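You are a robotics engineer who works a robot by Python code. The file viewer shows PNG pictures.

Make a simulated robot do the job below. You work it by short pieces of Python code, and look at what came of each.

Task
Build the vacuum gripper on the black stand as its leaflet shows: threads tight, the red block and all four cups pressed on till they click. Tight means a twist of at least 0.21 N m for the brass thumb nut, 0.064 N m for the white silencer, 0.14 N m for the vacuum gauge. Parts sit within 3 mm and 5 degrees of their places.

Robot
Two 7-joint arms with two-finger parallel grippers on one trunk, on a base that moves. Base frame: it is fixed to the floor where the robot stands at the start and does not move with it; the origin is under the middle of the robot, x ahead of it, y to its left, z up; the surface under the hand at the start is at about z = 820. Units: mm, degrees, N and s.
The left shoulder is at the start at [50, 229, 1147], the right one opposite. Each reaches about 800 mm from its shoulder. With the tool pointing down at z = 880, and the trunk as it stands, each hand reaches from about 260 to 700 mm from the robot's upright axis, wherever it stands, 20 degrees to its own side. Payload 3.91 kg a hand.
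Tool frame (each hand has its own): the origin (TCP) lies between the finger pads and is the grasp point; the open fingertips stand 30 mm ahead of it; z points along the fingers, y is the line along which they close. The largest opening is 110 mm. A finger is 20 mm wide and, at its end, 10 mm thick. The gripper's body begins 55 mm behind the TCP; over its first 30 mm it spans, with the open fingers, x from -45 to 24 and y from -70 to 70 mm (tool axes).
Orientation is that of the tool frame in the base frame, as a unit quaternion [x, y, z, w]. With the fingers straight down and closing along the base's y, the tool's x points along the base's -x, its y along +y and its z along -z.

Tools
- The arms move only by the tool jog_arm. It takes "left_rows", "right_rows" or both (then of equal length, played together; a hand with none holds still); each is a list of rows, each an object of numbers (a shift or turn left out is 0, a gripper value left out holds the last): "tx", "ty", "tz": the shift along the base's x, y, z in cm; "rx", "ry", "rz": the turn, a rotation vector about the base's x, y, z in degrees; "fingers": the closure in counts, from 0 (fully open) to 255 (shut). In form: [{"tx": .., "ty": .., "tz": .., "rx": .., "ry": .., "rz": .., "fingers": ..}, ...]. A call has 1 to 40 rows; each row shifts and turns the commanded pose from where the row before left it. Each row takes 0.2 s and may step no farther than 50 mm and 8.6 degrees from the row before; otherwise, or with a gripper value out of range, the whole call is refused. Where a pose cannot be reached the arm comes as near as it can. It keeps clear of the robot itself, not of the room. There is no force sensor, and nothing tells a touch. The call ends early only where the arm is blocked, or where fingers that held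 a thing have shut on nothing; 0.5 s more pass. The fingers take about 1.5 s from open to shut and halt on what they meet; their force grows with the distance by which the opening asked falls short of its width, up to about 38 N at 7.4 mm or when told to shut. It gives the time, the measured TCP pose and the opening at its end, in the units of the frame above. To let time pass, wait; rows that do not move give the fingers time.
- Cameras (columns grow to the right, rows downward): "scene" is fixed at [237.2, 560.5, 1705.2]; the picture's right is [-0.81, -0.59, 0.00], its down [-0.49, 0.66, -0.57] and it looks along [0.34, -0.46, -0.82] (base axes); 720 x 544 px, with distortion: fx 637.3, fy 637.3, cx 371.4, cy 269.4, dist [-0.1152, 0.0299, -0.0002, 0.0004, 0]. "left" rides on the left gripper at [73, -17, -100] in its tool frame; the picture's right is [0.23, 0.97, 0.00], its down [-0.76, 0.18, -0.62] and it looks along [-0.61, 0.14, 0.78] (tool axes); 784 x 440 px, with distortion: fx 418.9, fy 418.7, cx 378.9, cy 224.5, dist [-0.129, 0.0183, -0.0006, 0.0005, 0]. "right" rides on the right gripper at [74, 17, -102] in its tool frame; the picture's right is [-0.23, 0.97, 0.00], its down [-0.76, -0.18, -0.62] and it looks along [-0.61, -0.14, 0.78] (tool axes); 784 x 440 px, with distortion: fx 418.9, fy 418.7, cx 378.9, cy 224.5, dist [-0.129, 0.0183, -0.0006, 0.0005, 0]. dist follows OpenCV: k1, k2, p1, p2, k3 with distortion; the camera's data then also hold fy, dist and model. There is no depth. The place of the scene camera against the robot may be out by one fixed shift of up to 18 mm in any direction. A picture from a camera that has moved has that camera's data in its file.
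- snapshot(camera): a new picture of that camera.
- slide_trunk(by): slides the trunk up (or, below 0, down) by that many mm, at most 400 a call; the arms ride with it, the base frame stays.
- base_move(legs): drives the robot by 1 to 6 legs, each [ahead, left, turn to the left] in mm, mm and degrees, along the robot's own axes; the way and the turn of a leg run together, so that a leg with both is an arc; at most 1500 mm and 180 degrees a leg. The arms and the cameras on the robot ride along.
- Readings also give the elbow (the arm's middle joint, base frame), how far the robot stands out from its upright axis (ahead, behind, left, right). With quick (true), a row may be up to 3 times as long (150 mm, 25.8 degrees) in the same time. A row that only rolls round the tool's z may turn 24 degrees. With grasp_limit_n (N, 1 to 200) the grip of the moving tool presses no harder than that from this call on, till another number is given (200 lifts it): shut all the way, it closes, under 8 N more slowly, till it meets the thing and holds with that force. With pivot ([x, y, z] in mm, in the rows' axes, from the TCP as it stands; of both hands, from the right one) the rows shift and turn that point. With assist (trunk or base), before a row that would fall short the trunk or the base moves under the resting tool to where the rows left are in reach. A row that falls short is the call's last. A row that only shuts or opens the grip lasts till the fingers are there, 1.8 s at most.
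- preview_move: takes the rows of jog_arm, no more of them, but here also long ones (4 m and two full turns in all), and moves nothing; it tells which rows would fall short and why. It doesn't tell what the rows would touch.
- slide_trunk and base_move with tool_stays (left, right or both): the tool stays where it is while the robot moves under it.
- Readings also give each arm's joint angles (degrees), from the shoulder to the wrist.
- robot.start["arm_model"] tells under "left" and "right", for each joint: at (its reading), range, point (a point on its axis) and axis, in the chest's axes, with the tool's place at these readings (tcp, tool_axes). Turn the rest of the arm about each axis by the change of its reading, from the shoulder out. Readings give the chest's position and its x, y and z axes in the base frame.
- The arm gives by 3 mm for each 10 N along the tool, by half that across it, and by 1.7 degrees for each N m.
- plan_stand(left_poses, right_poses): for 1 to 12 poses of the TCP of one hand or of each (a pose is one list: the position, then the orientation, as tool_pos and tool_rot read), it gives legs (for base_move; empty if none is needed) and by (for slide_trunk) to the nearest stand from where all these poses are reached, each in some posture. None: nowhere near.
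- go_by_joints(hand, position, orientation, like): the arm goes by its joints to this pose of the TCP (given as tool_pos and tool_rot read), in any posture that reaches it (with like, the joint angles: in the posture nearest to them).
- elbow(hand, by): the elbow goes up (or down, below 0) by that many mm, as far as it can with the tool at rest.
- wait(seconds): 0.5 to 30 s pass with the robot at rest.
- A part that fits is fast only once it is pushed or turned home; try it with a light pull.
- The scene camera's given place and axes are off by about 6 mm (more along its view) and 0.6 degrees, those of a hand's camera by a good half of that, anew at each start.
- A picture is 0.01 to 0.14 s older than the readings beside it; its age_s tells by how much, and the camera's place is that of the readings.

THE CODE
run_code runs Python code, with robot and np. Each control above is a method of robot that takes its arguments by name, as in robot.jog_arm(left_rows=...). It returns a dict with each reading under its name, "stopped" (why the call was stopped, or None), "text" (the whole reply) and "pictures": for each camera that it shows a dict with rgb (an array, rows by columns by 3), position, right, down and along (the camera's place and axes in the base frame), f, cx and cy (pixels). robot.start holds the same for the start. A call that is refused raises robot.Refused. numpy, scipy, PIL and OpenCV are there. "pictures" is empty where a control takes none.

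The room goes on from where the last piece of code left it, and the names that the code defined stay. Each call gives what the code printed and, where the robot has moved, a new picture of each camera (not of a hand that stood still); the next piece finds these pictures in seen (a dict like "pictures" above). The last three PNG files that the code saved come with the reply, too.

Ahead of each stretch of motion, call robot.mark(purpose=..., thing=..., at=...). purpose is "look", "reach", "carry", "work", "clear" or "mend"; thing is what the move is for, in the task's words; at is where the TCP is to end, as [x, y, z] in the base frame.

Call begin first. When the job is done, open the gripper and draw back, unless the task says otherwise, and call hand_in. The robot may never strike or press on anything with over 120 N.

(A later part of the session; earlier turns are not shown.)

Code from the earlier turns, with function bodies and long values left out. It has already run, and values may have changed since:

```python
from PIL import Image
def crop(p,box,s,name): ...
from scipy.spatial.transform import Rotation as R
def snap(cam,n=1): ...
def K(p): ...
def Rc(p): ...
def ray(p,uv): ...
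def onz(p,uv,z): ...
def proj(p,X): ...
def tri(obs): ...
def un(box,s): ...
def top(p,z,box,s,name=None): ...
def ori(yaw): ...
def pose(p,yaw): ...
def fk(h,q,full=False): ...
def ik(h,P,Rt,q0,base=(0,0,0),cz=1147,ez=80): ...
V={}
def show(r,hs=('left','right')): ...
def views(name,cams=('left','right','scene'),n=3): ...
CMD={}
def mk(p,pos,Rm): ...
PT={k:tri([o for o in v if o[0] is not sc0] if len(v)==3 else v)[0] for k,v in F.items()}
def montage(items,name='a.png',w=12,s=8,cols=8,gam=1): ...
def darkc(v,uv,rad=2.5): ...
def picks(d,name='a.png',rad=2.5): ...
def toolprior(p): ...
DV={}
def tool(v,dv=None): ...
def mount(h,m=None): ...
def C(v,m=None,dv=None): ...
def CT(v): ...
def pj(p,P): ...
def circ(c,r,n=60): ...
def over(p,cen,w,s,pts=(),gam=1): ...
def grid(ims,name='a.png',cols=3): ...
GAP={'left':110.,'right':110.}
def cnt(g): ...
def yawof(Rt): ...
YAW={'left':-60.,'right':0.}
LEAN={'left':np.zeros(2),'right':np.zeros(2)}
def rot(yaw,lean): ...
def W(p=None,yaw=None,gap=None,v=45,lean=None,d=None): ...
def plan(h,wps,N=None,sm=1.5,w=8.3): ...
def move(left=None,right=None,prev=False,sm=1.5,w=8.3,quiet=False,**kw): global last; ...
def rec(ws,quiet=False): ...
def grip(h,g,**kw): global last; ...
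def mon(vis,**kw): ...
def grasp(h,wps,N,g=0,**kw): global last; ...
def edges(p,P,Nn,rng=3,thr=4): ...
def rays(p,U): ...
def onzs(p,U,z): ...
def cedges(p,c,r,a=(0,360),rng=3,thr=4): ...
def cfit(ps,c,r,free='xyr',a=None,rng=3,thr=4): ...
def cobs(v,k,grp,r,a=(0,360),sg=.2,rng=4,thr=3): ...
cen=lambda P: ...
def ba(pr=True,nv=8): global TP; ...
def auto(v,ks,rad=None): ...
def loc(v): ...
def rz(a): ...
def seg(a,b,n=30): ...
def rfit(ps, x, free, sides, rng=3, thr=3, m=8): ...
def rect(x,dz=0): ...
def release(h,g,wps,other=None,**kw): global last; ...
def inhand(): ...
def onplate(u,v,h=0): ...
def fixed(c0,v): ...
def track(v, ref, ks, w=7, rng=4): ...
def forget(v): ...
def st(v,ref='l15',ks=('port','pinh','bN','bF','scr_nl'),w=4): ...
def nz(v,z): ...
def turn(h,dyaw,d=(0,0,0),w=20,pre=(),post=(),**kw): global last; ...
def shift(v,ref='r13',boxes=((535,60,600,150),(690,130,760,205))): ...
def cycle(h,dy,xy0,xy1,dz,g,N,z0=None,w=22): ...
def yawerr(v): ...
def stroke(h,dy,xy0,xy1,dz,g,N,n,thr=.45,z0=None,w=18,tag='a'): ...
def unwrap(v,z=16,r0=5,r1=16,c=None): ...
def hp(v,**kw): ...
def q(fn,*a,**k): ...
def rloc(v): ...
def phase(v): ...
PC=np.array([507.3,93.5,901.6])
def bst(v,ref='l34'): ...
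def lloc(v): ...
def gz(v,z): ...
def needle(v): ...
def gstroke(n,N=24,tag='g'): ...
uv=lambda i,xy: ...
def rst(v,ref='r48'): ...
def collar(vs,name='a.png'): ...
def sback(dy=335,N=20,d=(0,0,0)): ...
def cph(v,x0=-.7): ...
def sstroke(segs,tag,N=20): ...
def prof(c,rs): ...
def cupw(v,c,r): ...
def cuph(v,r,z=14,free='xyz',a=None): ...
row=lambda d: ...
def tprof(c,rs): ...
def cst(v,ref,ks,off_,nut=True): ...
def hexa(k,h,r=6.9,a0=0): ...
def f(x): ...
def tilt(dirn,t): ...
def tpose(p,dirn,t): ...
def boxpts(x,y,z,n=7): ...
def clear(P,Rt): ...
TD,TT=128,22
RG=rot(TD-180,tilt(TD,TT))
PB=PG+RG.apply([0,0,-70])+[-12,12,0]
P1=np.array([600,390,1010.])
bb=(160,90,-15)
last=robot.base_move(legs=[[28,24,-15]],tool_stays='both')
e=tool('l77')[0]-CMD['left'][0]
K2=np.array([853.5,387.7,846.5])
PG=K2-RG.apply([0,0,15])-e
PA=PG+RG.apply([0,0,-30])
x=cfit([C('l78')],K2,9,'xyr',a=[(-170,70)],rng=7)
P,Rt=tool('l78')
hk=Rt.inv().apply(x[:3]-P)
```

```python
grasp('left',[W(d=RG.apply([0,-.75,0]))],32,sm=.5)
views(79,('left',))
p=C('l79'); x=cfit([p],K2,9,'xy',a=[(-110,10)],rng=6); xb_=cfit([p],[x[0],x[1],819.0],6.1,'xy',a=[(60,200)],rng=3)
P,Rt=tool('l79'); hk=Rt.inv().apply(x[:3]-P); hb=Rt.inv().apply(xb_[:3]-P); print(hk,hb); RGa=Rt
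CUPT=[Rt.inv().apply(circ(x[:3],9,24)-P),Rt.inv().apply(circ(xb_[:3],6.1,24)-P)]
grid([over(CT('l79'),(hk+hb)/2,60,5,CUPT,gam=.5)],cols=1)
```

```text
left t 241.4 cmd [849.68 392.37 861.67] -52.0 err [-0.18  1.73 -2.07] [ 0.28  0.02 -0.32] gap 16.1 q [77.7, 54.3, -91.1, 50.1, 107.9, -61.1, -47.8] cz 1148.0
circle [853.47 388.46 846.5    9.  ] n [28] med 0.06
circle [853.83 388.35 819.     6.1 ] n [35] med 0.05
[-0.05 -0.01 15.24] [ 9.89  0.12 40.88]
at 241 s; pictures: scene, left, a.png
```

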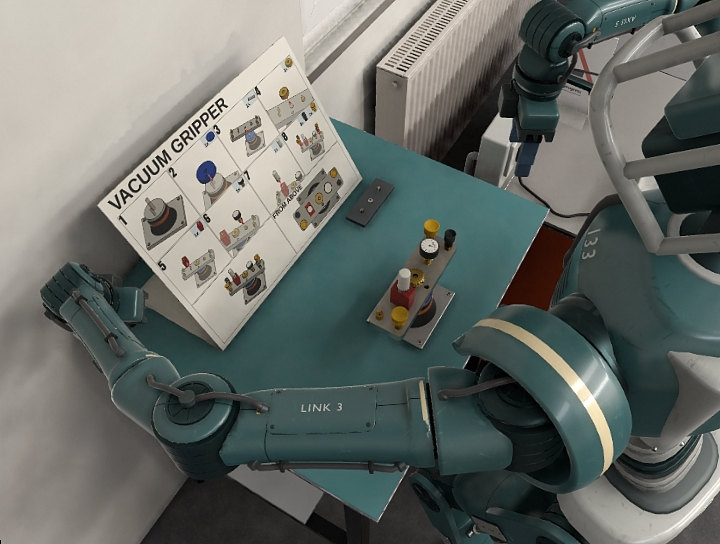

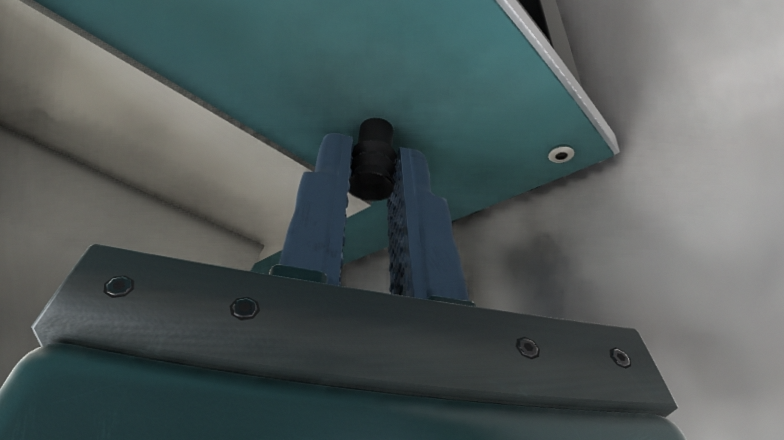

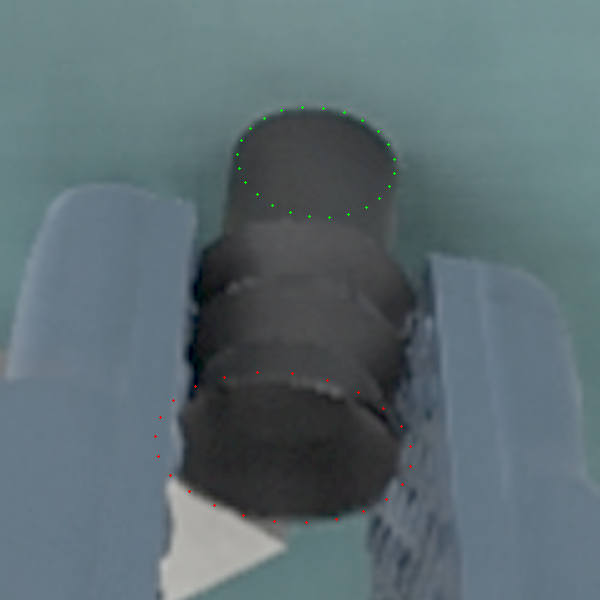

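```python
offk=np.array([10.0,.05,40.8]); T_=PT['pFL']; PD=10
RP=rot(PD-180,tilt(PD,21.7)); tg=T_+[0,0,6]-RP.apply(offk)-[-.6,.8,-1.2]
wp=lambda p,d_,**k:W(p,yaw=d_-180,lean=tilt(d_,21.7),**k)
wps=[W(d=[-1,2,18],v=12),wp(PB,TD,v=25),wp([700,425,980],100),wp([610,350,1000],70),wp([550,265,1002],40),wp([tg[0],tg[1]+6,998],PD),wp([tg[0],tg[1],985],PD,v=12),W(tg,v=10)]
rows,s=plan('left',wps,sm=2); P=CMD['left'][0].copy(); Rr=CMD['left'][1]; cl=[]
for r_ in rows:
    P+=10*np.array([r_['tx'],r_['ty'],r_['tz']]); Rr=R.from_rotvec(np.radians([r_['rx'],r_['ry'],r_['rz']]))*Rr; cl.append(clear(P,Rr))
cl=np.array(cl); print(len(rows),cl[:,0].round(),cl.min(0)); assert cl[:,0].min()>16
robot.mark(purpose='carry',thing='black cup',at=[float(tg[0]),float(tg[1]),953])
move(left=wps,sm=2)
views(80)
mon({'l80':'pFL scr_fl scr_fr nut2'},w=30,s=6,cols=4)
grid([over(CT('l80'),(hk+hb)/2+[3,0,8],70,5,CUPT,gam=.6)],'b.png',cols=1)
```

```text
25 [ 19.  18.  19.  21.  28.  50.  56.  71.  72.  75.  87. 104. 122. 139. 154. 151. 148. 150. 153. 157. 159. 157. 152. 149. 148.] [17.6  15.47 13.63]
left t 247.3 cmd [520.28 177.52 968.24] -170.0 err [-1.58  1.98 -1.24] [-0.04  0.06  0.17] gap 16.1 q [89.1, 54.8, -89.6, 120.2, 111.1, -89.9, -89.7] cz 1148.4
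at 247 s; pictures: scene, left, a.png, b.png
```

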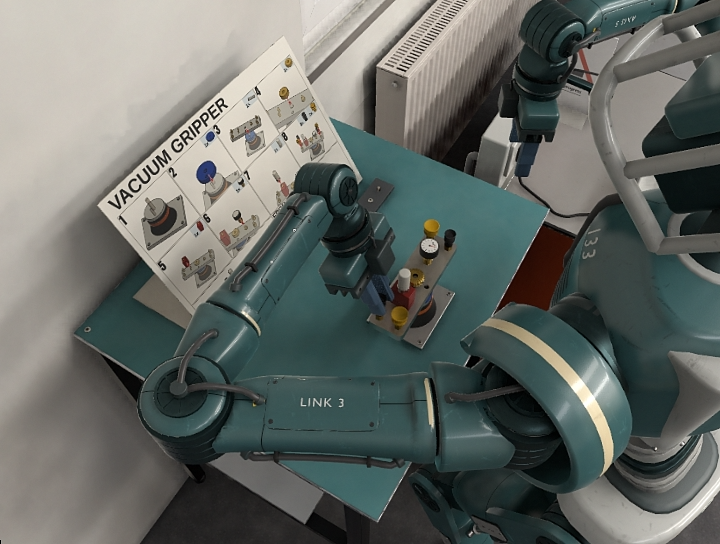

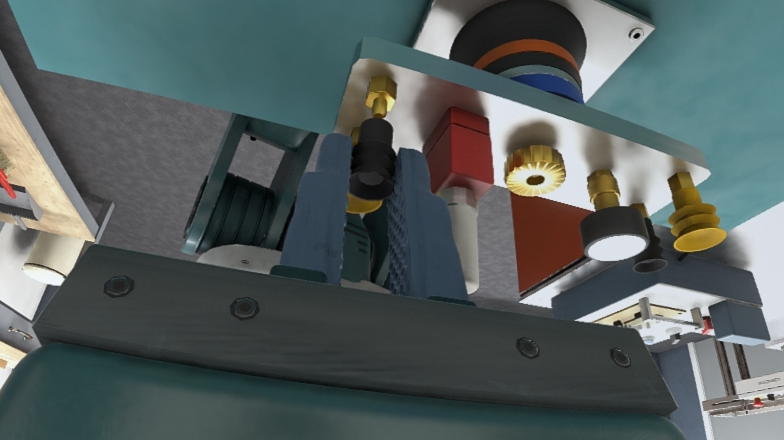

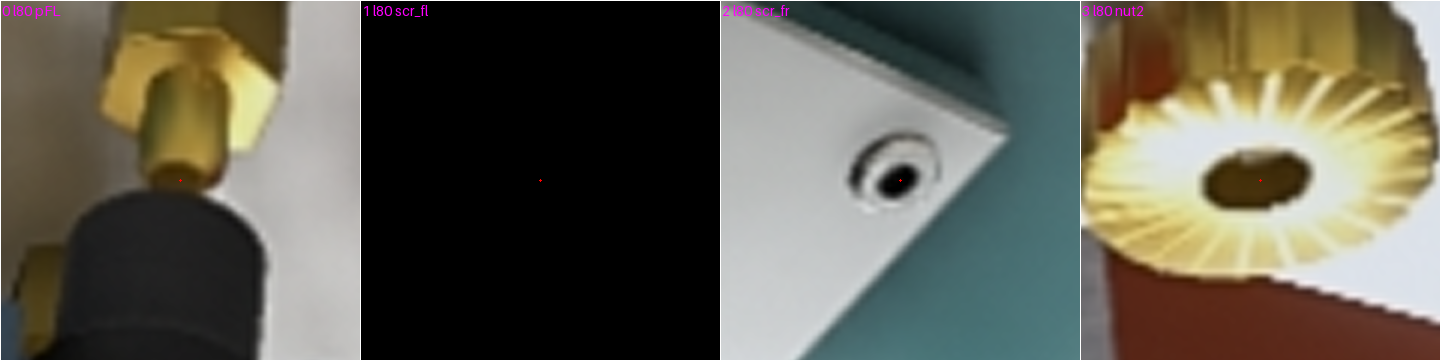

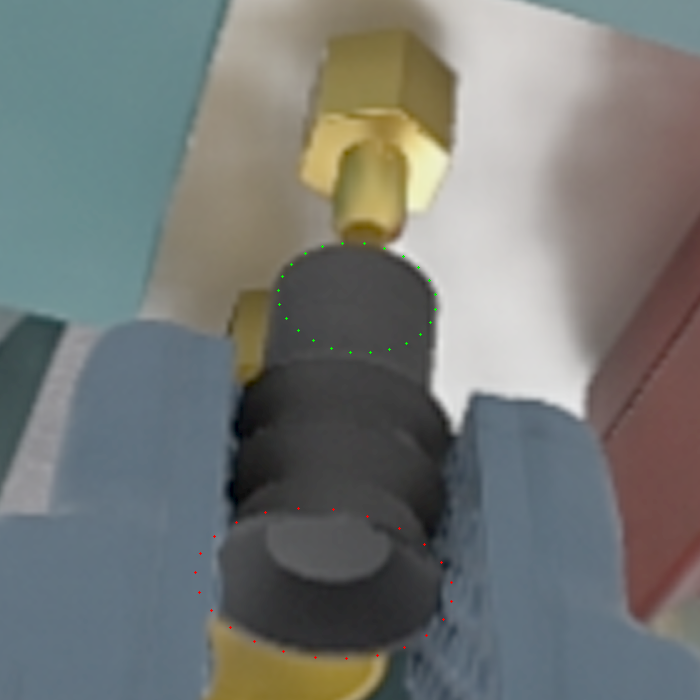

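```python
picks({0:(179,179,.5),2:(897,181)},rad=4); q(loc,'l80'); q(cobs,'l80','nut2',None,4.3,rng=2,sg=.3); q(cobs,'l80','gtop',None,13.09,rng=2,sg=.5); loc('l80')
offk=np.array([10.0,.05,40.8])+.6*np.array([-.42,0,.9])
P,Rt=tool('l80'); e=P+Rt.apply(offk)-T_; print(e,'axis',Rt.apply(RGa.inv().apply([0,0,1])))
x=rfit([C('l80')],[*PC,-83.5,96,28],[0,1,2,3],[[1,2,3]],rng=2)
move(left=[W(d=[-e[0]*.8,-e[1]*.8,-(e[2]-1.3)],v=3)],sm=.5)
views(81,('left','scene'))
def kst(v):
    q(track,v,'l80',['scr_fr'],w=6); q(loc,v); q(cobs,v,'nut2',None,4.3,rng=3,sg=.3); q(cobs,v,'gtop',None,13.09,rng=3,sg=.4); loc(v); forget(v); P,Rt=tool(v); e=P+Rt.apply(offk)-T_; print('offset',e); return e
e=kst('l81')
grid([over(C('l81'),T_,60,5,[hexa('pFL',0,6.6),hexa('pFL',10,6.6),circ(T_+e,6.1,24)],gam=.6),over(C('s81'),T_,25,12,[hexa('pFL',0,6.6),hexa('pFL',10,6.6),circ(T_+e,6.1,24)],gam=.6)],cols=2)
```

```text
l80 d [ 0.15 -0.14  0.04  0.02 -0.    0.02] res [-0.51  0.46 -0.09 -0.11  0.75  0.15 -0.3  -0.62] tool-cmd [-0.72  0.88 -0.63] [0.02 0.03 0.19]
[-0.57 -0.01  6.17] axis [-0. -0.  1.]
rect [507.9   94.02 902.19 -83.46  96.    28.  ] [50, 19, 27] 0.06
left t 248.2 cmd [520.74 177.53 963.37] -170.0 err [-1.24  0.37 -1.47] [-0.04  0.06  0.17] gap 16.1 q [88.5, 54.7, -89.9, 119.8, 110.4, -89.5, -90.1] cz 1148.4
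l81 d [ 0.3   0.45 -0.    0.01 -0.02  0.01] res [ 0.12 -0.75  0.09  0.25 -0.35  0.19] tool-cmd [ 0.21  0.26 -1.38] [0.01 0.05 0.23]
offset [ 0.82 -0.63  0.55]
at 248 s; pictures: scene, left, a.png
```

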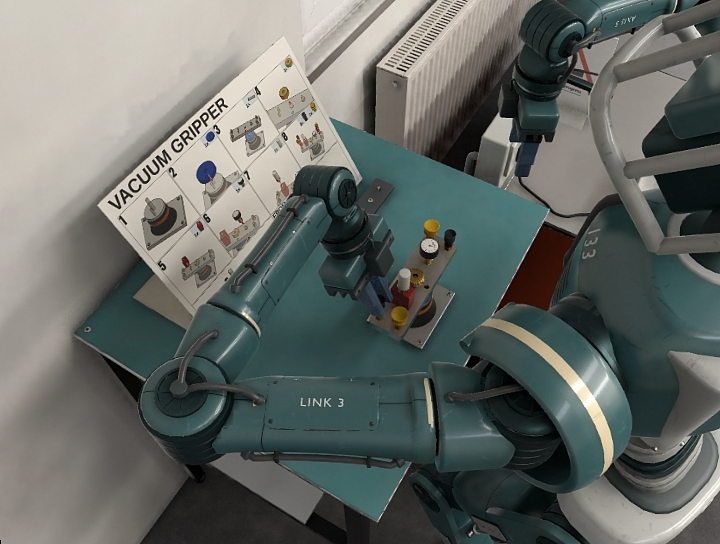

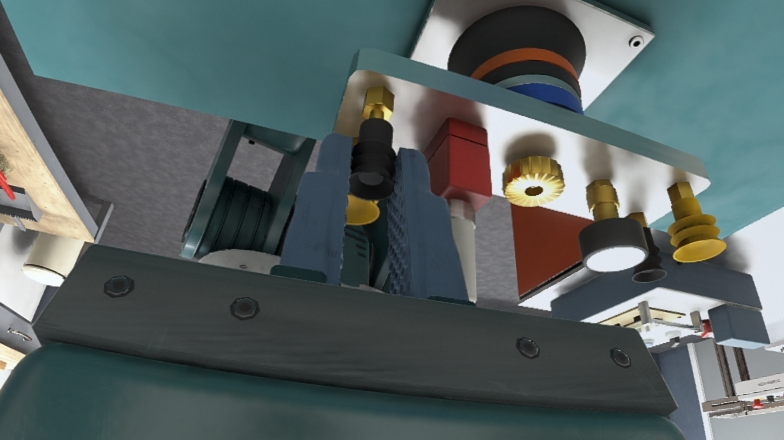

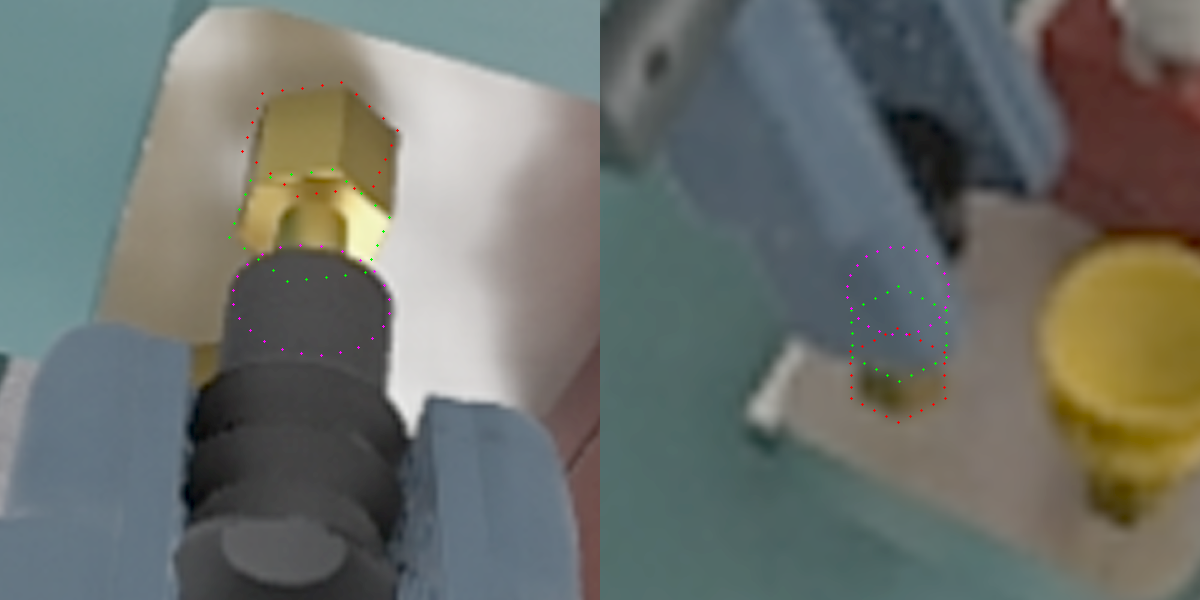

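```python
move(left=[W(d=[-.7,.4,0],v=1.2),W(d=[0,0,-4.5],v=2.5)],sm=.5)
views(82,('left',)); e=kst('l82')
grid([over(CT(v),(hk+hb)/2+[3,0,8],70,4,CUPT,gam=.6) for v in('l81','l82')],'b.png',cols=2)
```

```text
left t 249.2 cmd [520.04 177.93 958.87] -170.0 err [-0.24  0.77 -0.37] [-0.02  0.06  0.29] gap 16.1 q [87.9, 54.6, -90.2, 119.8, 109.9, -89.1, -90.3] cz 1148.4
l82 d [-0.29 -0.4  -0.52  0.02  0.02 -0.01] res [-0.52  0.33  0.56  0.16 -0.15 -0.62] tool-cmd [ 0.32  0.14 -1.07] [0.   0.16 0.17]
offset [ 0.14 -0.35 -3.63]
at 249 s; pictures: scene, left, b.png
```

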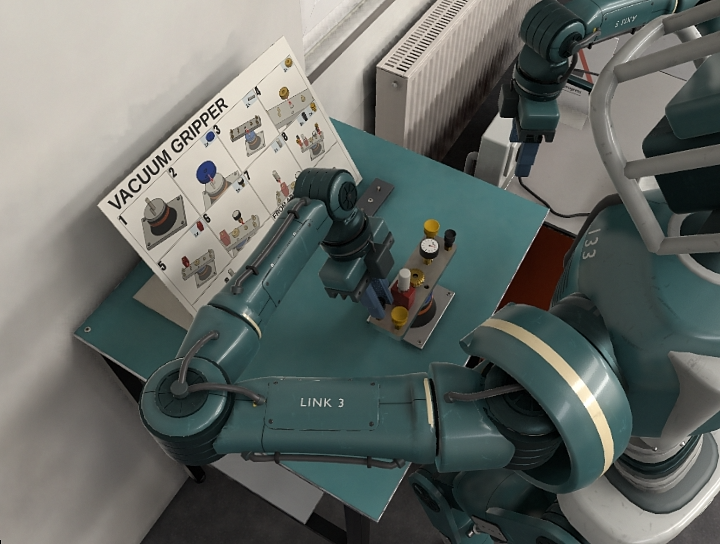

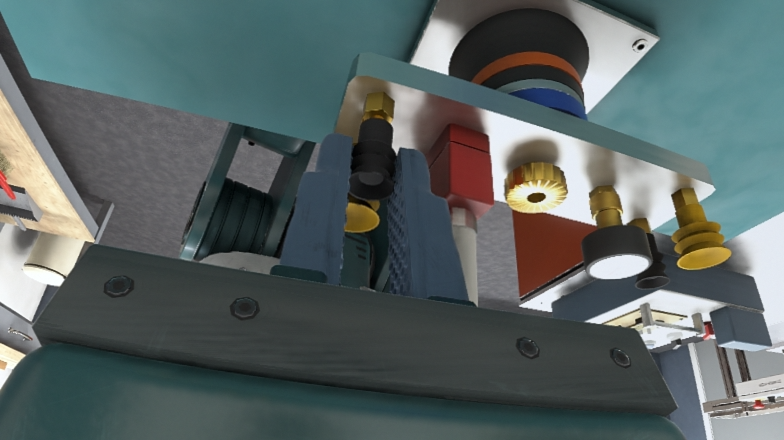

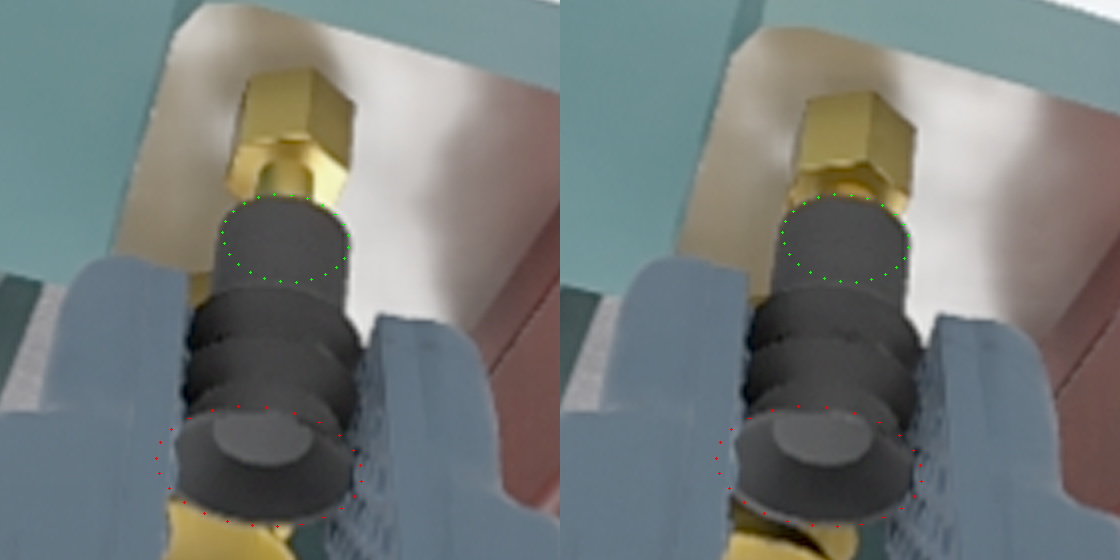

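```python
robot.mark(purpose='work',thing='black cup',at=[520,178,953])
hu=rz(PD).apply([1,0,0])
move(left=[W(d=[0,0,-4.8],v=3.5),W(d=np.array([0,0,-6.4])-1.15*hu,v=3.2)],sm=.6)
views(83,('left',)); e=kst('l83'); vs=['l83']
if e[2]<-7.7:
    move(left=[W(d=np.array([0,0,8.4])+1.5*hu,v=6)],sm=.6)
    views(84,('left',)); e=kst('l84'); vs.append('l84')
grid([over(CT(v),(hk+hb)/2+[3,0,8],70,4,CUPT,gam=.6) for v in vs],'b.png',cols=2)
```

```text
left t 250.5 cmd [518.9  177.73 947.67] -170.0 err [0.4  1.07 4.53] [-0.02  0.06  0.29] gap 16.1 q [87.1, 54.6, -90.4, 119.7, 109.1, -88.6, -90.5] cz 1147.7
l83 d [ 0.13 -0.14  0.17  0.   -0.01  0.  ] res [ 0.04 -0.26  0.27  0.22 -0.3   0.01] tool-cmd [0.72 0.2  4.78] [-0.    0.15  0.24]
offset [-0.58 -0.5  -8.98]
left t 251.6 cmd [520.38 177.99 956.07] -170.0 err [-0.38  0.21 -0.97] [-0.02  0.06  0.29] gap 16.1 q [87.3, 54.6, -90.0, 119.8, 109.4, -89.0, -90.3] cz 1147.0
l84 d [-0.34  0.23 -0.22  0.01  0.   -0.  ] res [-0.07 -0.12  0.13  0.35 -0.3  -0.4 ] tool-cmd [-0.12  0.08 -1.09] [-0.02  0.17  0.26]
offset [ 0.04 -0.38 -6.45]
at 252 s; pictures: scene, b.png
```

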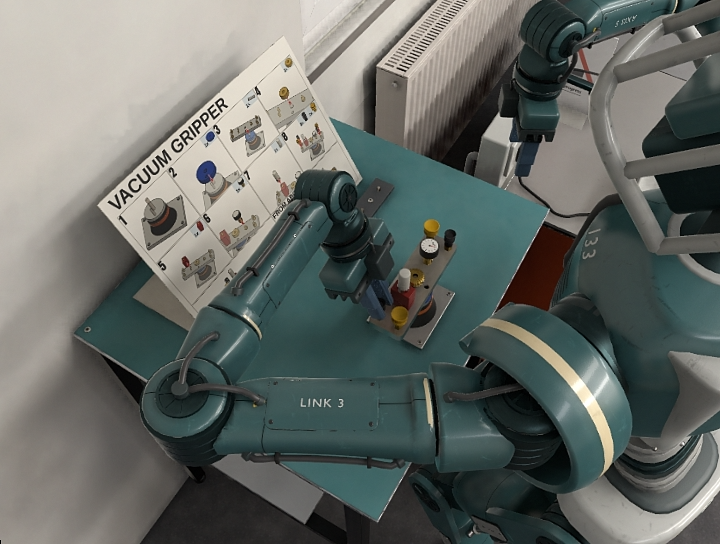

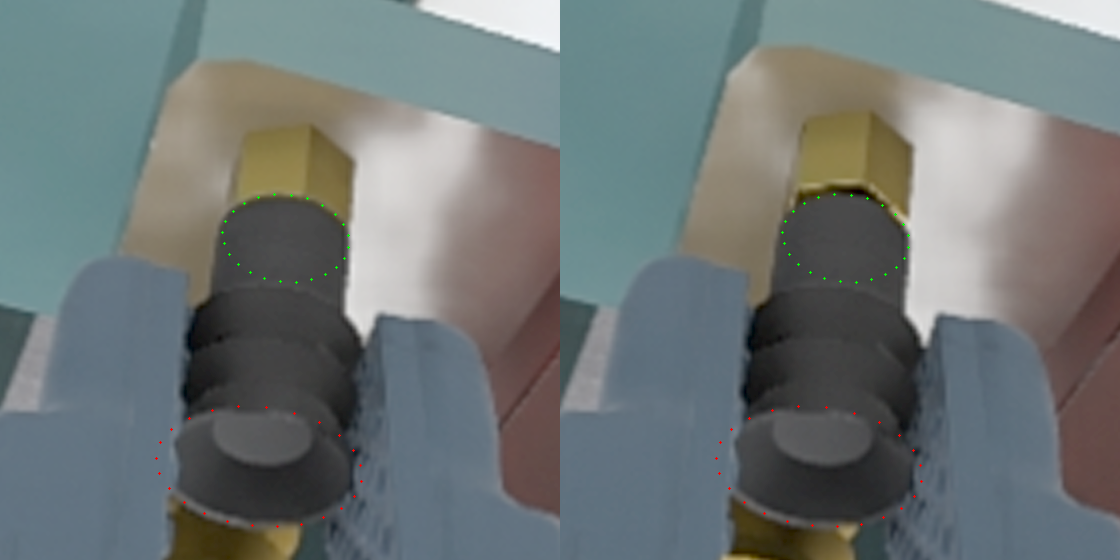

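```python
robot.mark(purpose='work',thing='black cup',at=[520,178,953])
move(left=[W(d=[0,0,12],v=5)],sm=.6)
views(85,('left',)); e=kst('l85')
move(left=[W(d=[-e[0]*.7,-(e[1]+.3)*.7,-(e[2]-1)],v=3),W(d=[0,0,-4.6],v=2.5)],sm=.5)
views(86,('left',)); e=kst('l86'); vs=['l85','l86']; zf=(tool('l86')[0]-CMD['left'][0])[2]
if e[2]<-2.7:
    move(left=[W(d=[0,0,-(8.9+e[2])],v=3),W(d=np.array([0,0,-7])-.9*hu,v=3)],sm=.6)
    views(87,('left',)); e=kst('l87'); vs.append('l87')
grid([over(CT(v),(hk+hb)/2+[3,0,8],64,4,CUPT,gam=.6) for v in vs],'b.png',cols=3)
```

```text
left t 252.5 cmd [520.38 177.99 968.07] -170.0 err [ 0.72  2.01 -2.57] [ 0.08 -0.04  0.15] gap 16.1 q [88.4, 54.9, -89.0, 119.9, 110.7, -90.3, -90.0] cz 1147.1
l85 d [ 0.12 -0.39  0.12  0.01  0.    0.01] res [-0.17 -0.28  0.42  0.56 -0.19 -0.38] tool-cmd [ 0.77  1.1  -1.84] [ 0.04 -0.08  0.2 ]
offset [1.1  0.7  4.77]
left t 253.6 cmd [519.61 177.29 959.69] -170.0 err [ 0.49  1.71 -2.19] [0.06 0.18 0.15] gap 16.1 q [87.4, 54.5, -89.5, 119.7, 109.7, -89.5, -90.1] cz 1147.1
l86 d [-0.09 -0.75 -0.09  0.    0.01 -0.  ] res [-0.29  0.14  0.67  0.34 -0.33 -0.52] tool-cmd [ 0.84  0.61 -1.33] [0.07 0.17 0.19]
offset [ 0.23 -0.47 -3.06]
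left t 254.8 cmd [518.72 177.13 946.85] -170.0 err [-0.52  1.57  5.15] [-0.05  0.17  0.17] gap 16.1 q [86.5, 54.6, -89.7, 119.7, 108.9, -88.9, -90.4] cz 1145.9
l87 d [-0.15 -0.5   0.08  0.01  0.01 -0.  ] res [-0.34  0.07  0.44  0.3  -0.1  -0.33] tool-cmd [1.02 0.78 5.64] [0.02 0.17 0.19]
offset [-0.48 -0.49 -8.93]
at 255 s; pictures: scene, b.png
```

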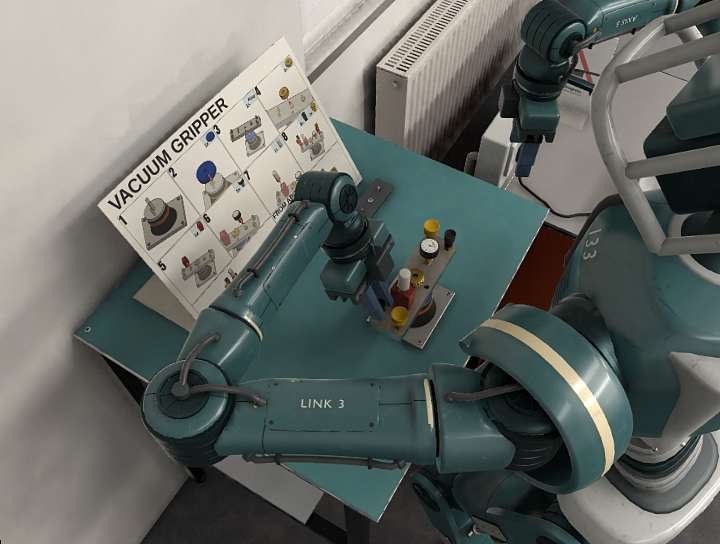

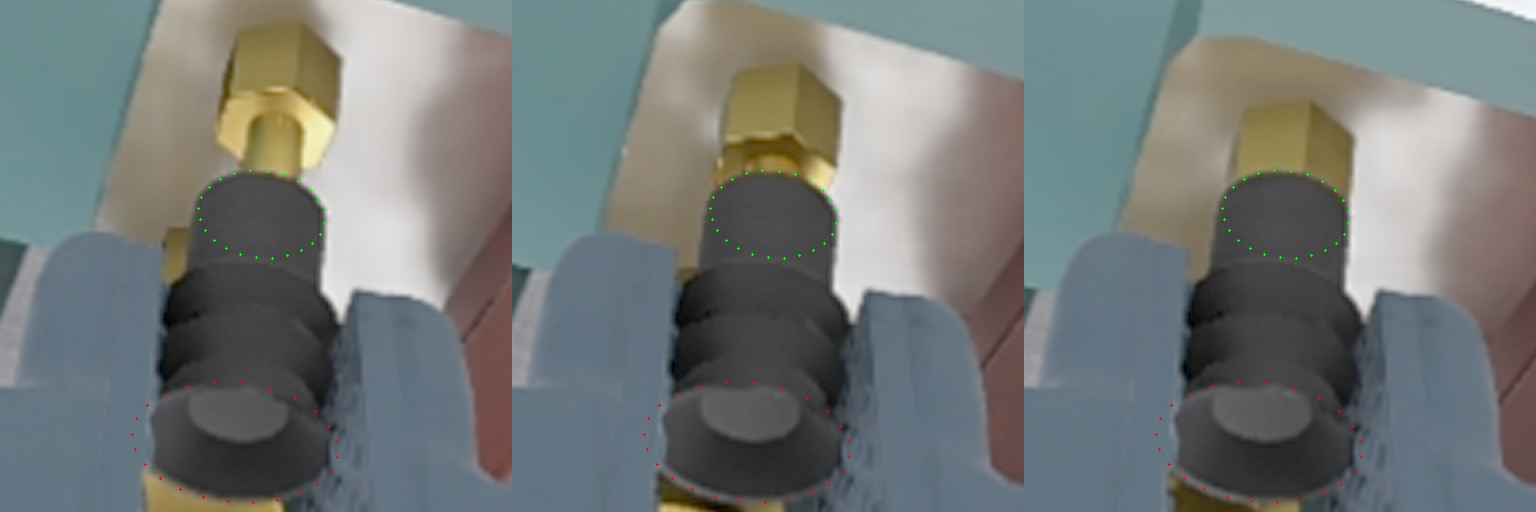

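```python
move(left=[W(d=np.array([0,0,6.5])+.5*hu,v=5),W(d=np.array([0,0,1.85])+.15*hu,v=1.5)],sm=.6)
views(88,('left',)); e=kst('l88')
grid([over(CT(v),(hk+hb)/2+[3,0,8],64,4,CUPT,gam=.6) for v in('l87','l88')],'b.png',cols=2)
crop(V['l88'],(320,40,760,320),3.4,'a.png'); Image.open('a.png').rotate(180).save('a.png')
```

```text
left t 255.8 cmd [519.36 177.24 955.2 ] -170.0 err [-1.16  1.46 -3.1 ] [-0.05  0.17  0.17] gap 16.1 q [86.6, 54.7, -89.5, 120.0, 108.9, -89.0, -90.1] cz 1147.1
l88 d [-0.   -0.29  0.1  -0.   -0.01  0.  ] res [ 0.11 -0.12  0.3   0.38 -0.39 -0.33] tool-cmd [ 0.5   0.85 -2.58] [0.05 0.11 0.2 ]
offset [-0.32 -0.29 -8.81]
at 256 s; pictures: scene, b.png, a.png
```

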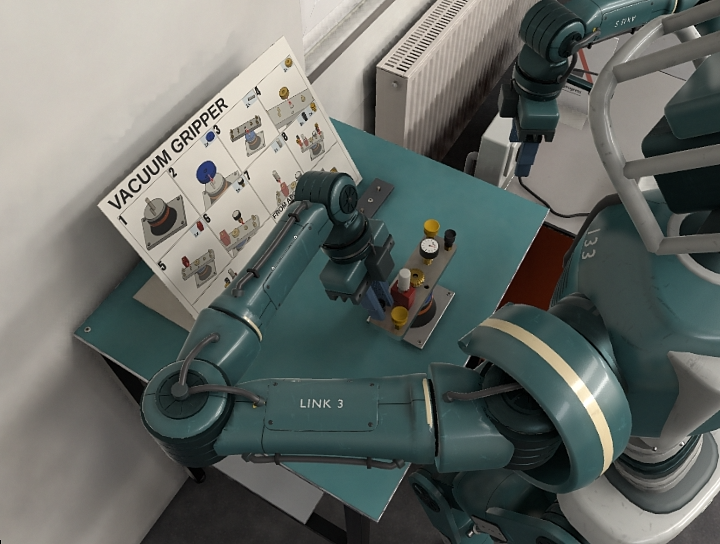

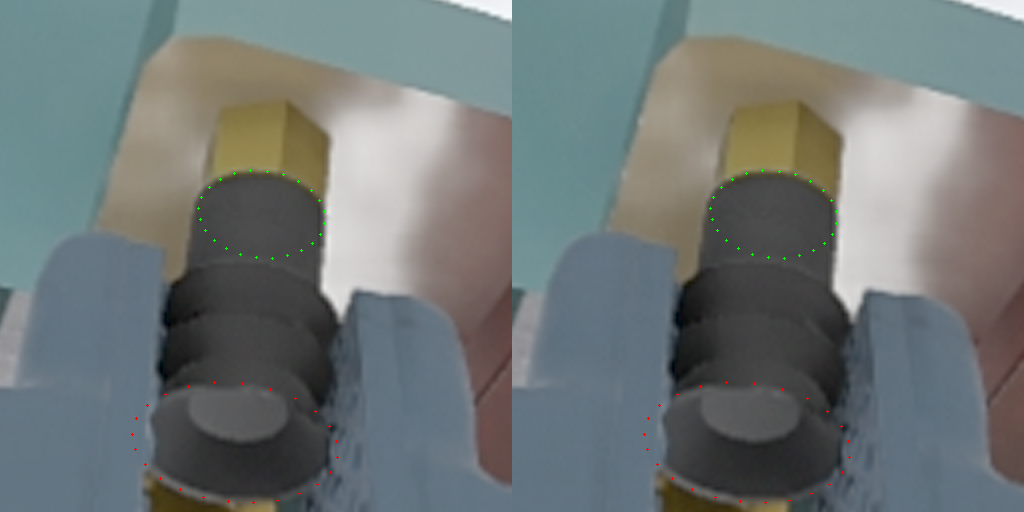

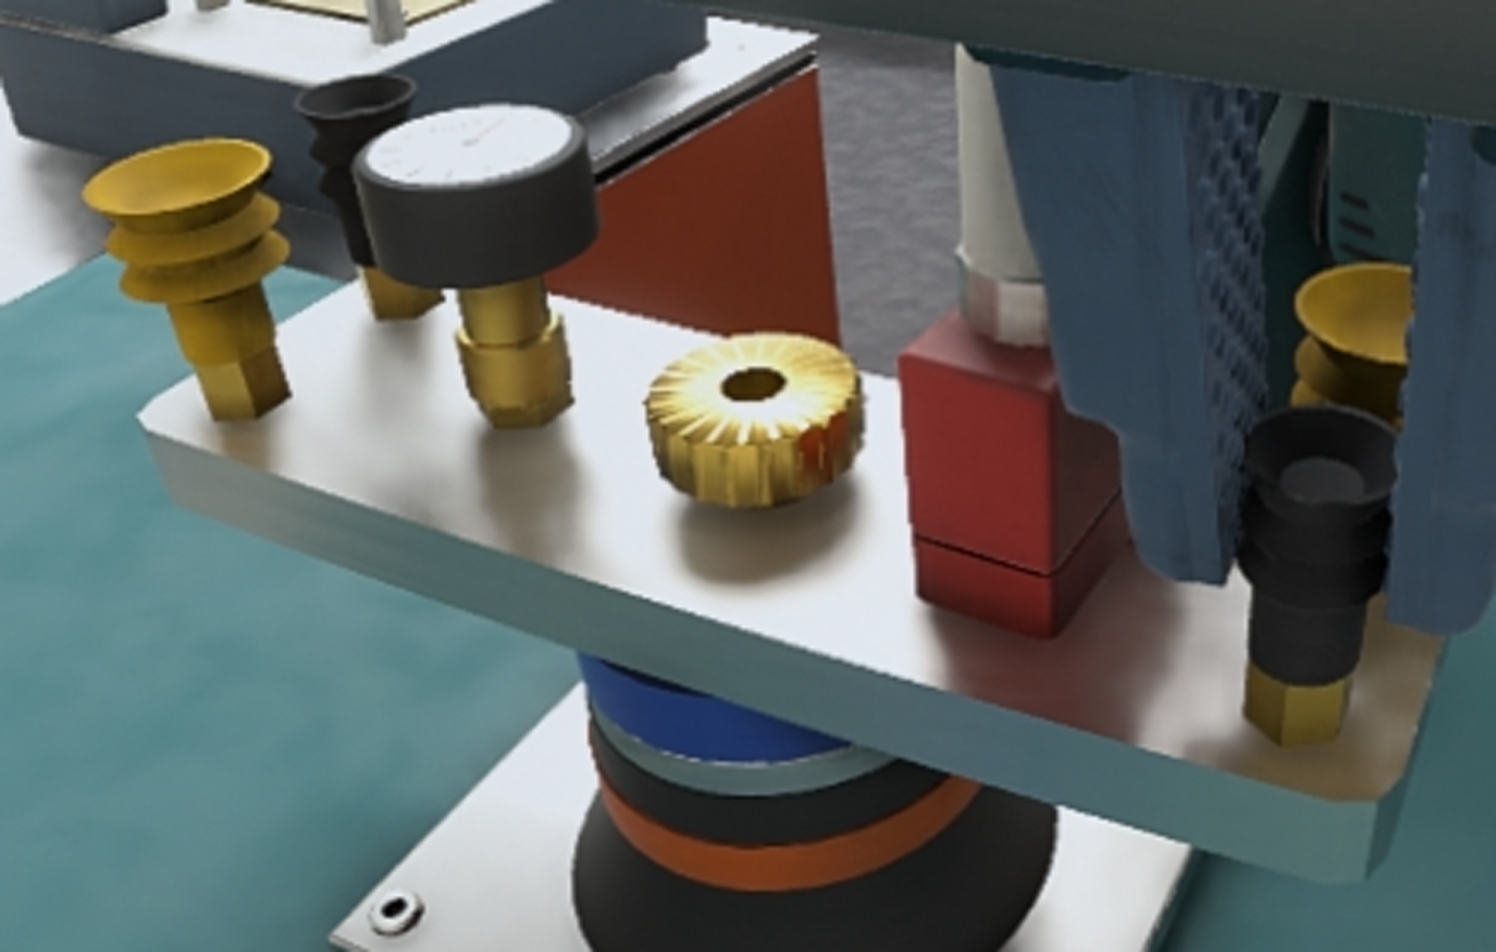

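```python
move(left=[W(d=[0,0,.5],v=.5)],sm=.6)
views(89,('left',)); e=kst('l89')
grid([over(CT(v),hb,32,8,gam=.6) for v in('l87','l88','l89')],'b.png',cols=3)
```

```text
left t 256.3 cmd [519.36 177.24 955.7 ] -170.0 err [-1.16  1.46 -3.6 ] [0.2  0.08 0.24] gap 16.1 q [86.6, 54.6, -89.5, 120.0, 108.8, -89.1, -90.0] cz 1147.3
l89 d [-0.14 -0.47  0.21 -0.01 -0.   -0.  ] res [ 0.12  0.17  0.17  0.24 -0.2  -0.33] tool-cmd [ 0.41  0.7  -3.  ] [0.18 0.08 0.26]
offset [-0.39 -0.35 -8.73]
at 256 s; pictures: scene, b.png
```

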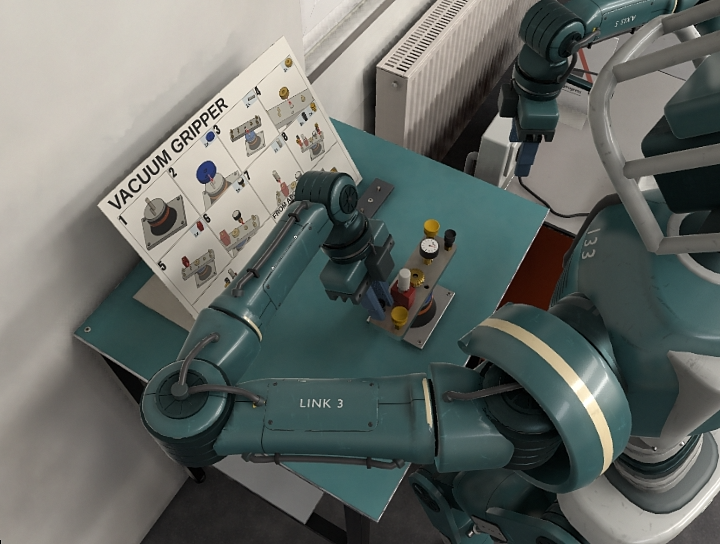

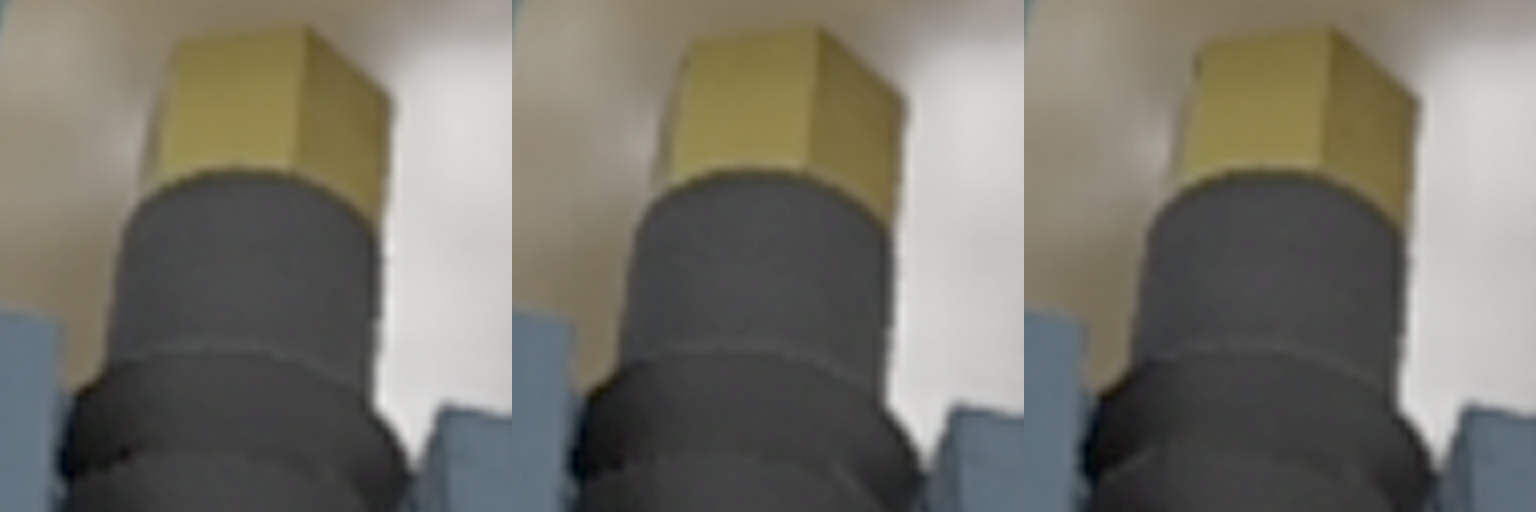

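```python
robot.mark(purpose='clear',thing='black cup',at=[600,240,1040])
GAP['left']=24.; CMD['left'][0]+=[0,0,-1.6]
rows,s=plan('left',[W(d=RP.apply([0,0,-42]),v=18),W([600,240,1040],gap=70,v=35)])
rows=[dict(tz=-.16),dict(fingers=cnt(24))]+rows
t=robot.preview_move(left_rows=rows)['text']; assert 'fall short' not in t,t
last=robot.jog_arm(left_rows=rows); CMD['left']=[s[:3].copy(),rot(s[3],s[4:6])]; GAP['left']=s[6]; rec(['left'])
views(90)
q(auto,'l90',['scr_fl','scr_fr']); q(loc,'l90'); q(cobs,'l90','nut2',None,4.3,rng=3,sg=.3); loc('l90')
for kk,rr in(('pFL',9),('pNL',12.05),('pFR',12.05),('pNR',9)):
    print(kk,q(cfit,[C('l90'),C('s90')],[*PT[kk][:2],938.5],rr,'xyz',rng=2)[:3]-[*PT[kk][:2],938.5])
x=rfit([C('l90')],[*PC,-83.5,96,28],[0,1,2,3],[[0,1,2,3]],rng=2)
crop(V['l90'],(300,20,720,300),3.4,'a.png'); Image.open('a.png').rotate(180).save('a.png')
crop(V['s90'],(340,200,490,360),6,'b.png')
```

```text
left t 259.0 cmd [ 600.  240. 1040.] -170.0 err [ 0.8  1.5 -1. ] [-0.11  0.05 -0.16] gap 70.1 q [98.3, 58.6, -87.3, 102.8, 117.5, -105.3, -106.2] cz 1141.7
l90 d [ 0.27  0.59 -0.28  0.02 -0.01 -0.01] res [-0.16 -0.58 -0.12  0.07  0.08  0.26] tool-cmd [ 1.3   1.21 -1.18] [-0.08  0.02 -0.07]
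pFL [-0.06 -0.22  1.01]
pNL [-0.12 -0.3   0.15]
pFR [-0.19 -0.17 -0.11]
pNR [-0.12  0.35 -0.35]
rect [507.8   94.14 901.99 -83.38  96.    28.  ] [14, 50, 20, 27] 0.12
at 259 s; pictures: scene, left, a.png, b.png
```

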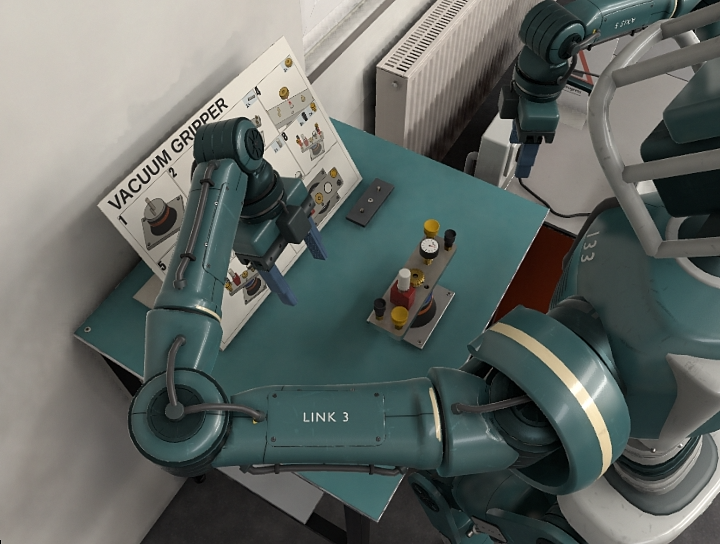

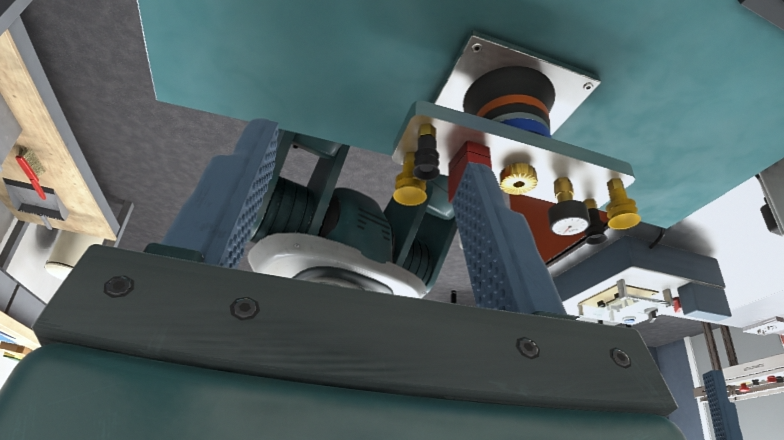

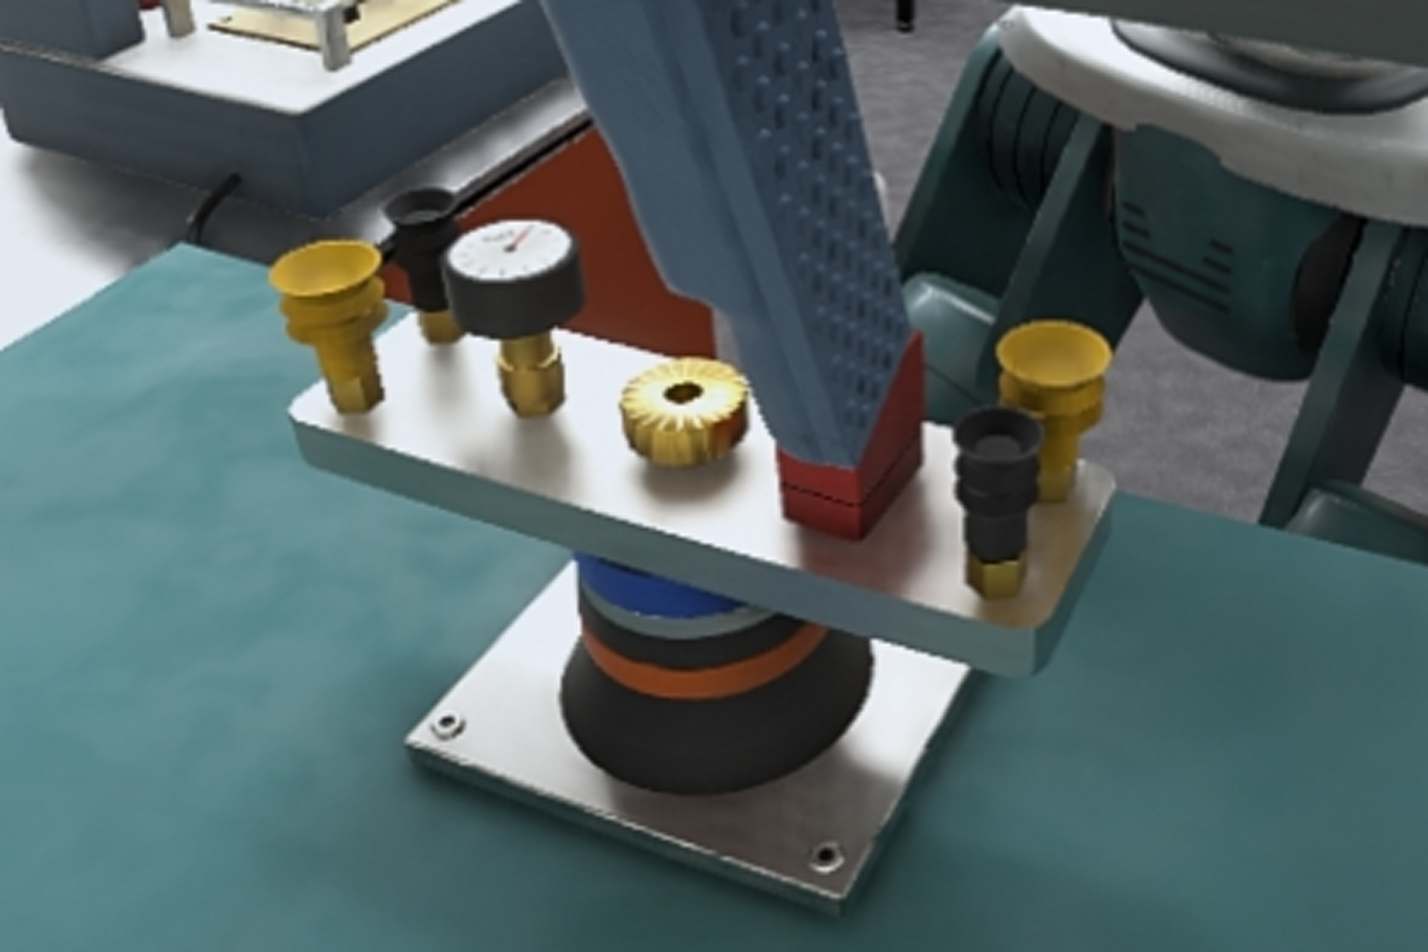

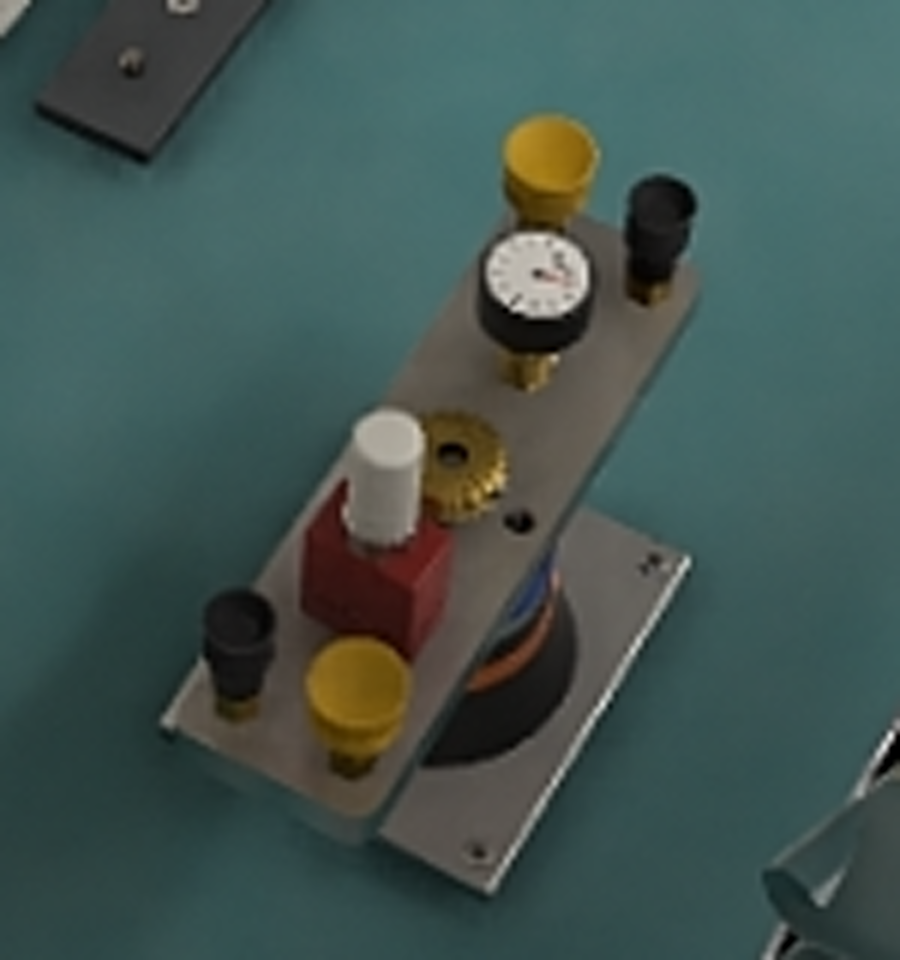

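```python
views(91,n=6); DV['l91']=DV['l90']
grid([over(C(v),PT[kk]-[0,0,8],w,250/w,[hexa(kk,10,6.6)] if o else [],gam=.7)[::-1,::-1] for v,kk,w,o in(('l91','pFL',20,0),('l91','pFR',20,0),('l91','pNR',20,0),('l91','pFL',20,1),('l89','pFL',35,0),('l84','pFL',35,0))])
for kk,rr in(('pFL',9),('pNL',12.05),('pFR',12.05),('pNR',9)):
    print(kk,[round(float(q(cfit,[C(v)],[*PT[kk][:2],939],rr,'z',rng=3)[2]),2) for v in('l91','s91')])
```

```text
pFL [939.33, 939.72]
pNL [938.8, 939.11]
pFR [938.59, 938.16]
pNR [938.13, 937.64]
at 259 s; pictures: a.png
```

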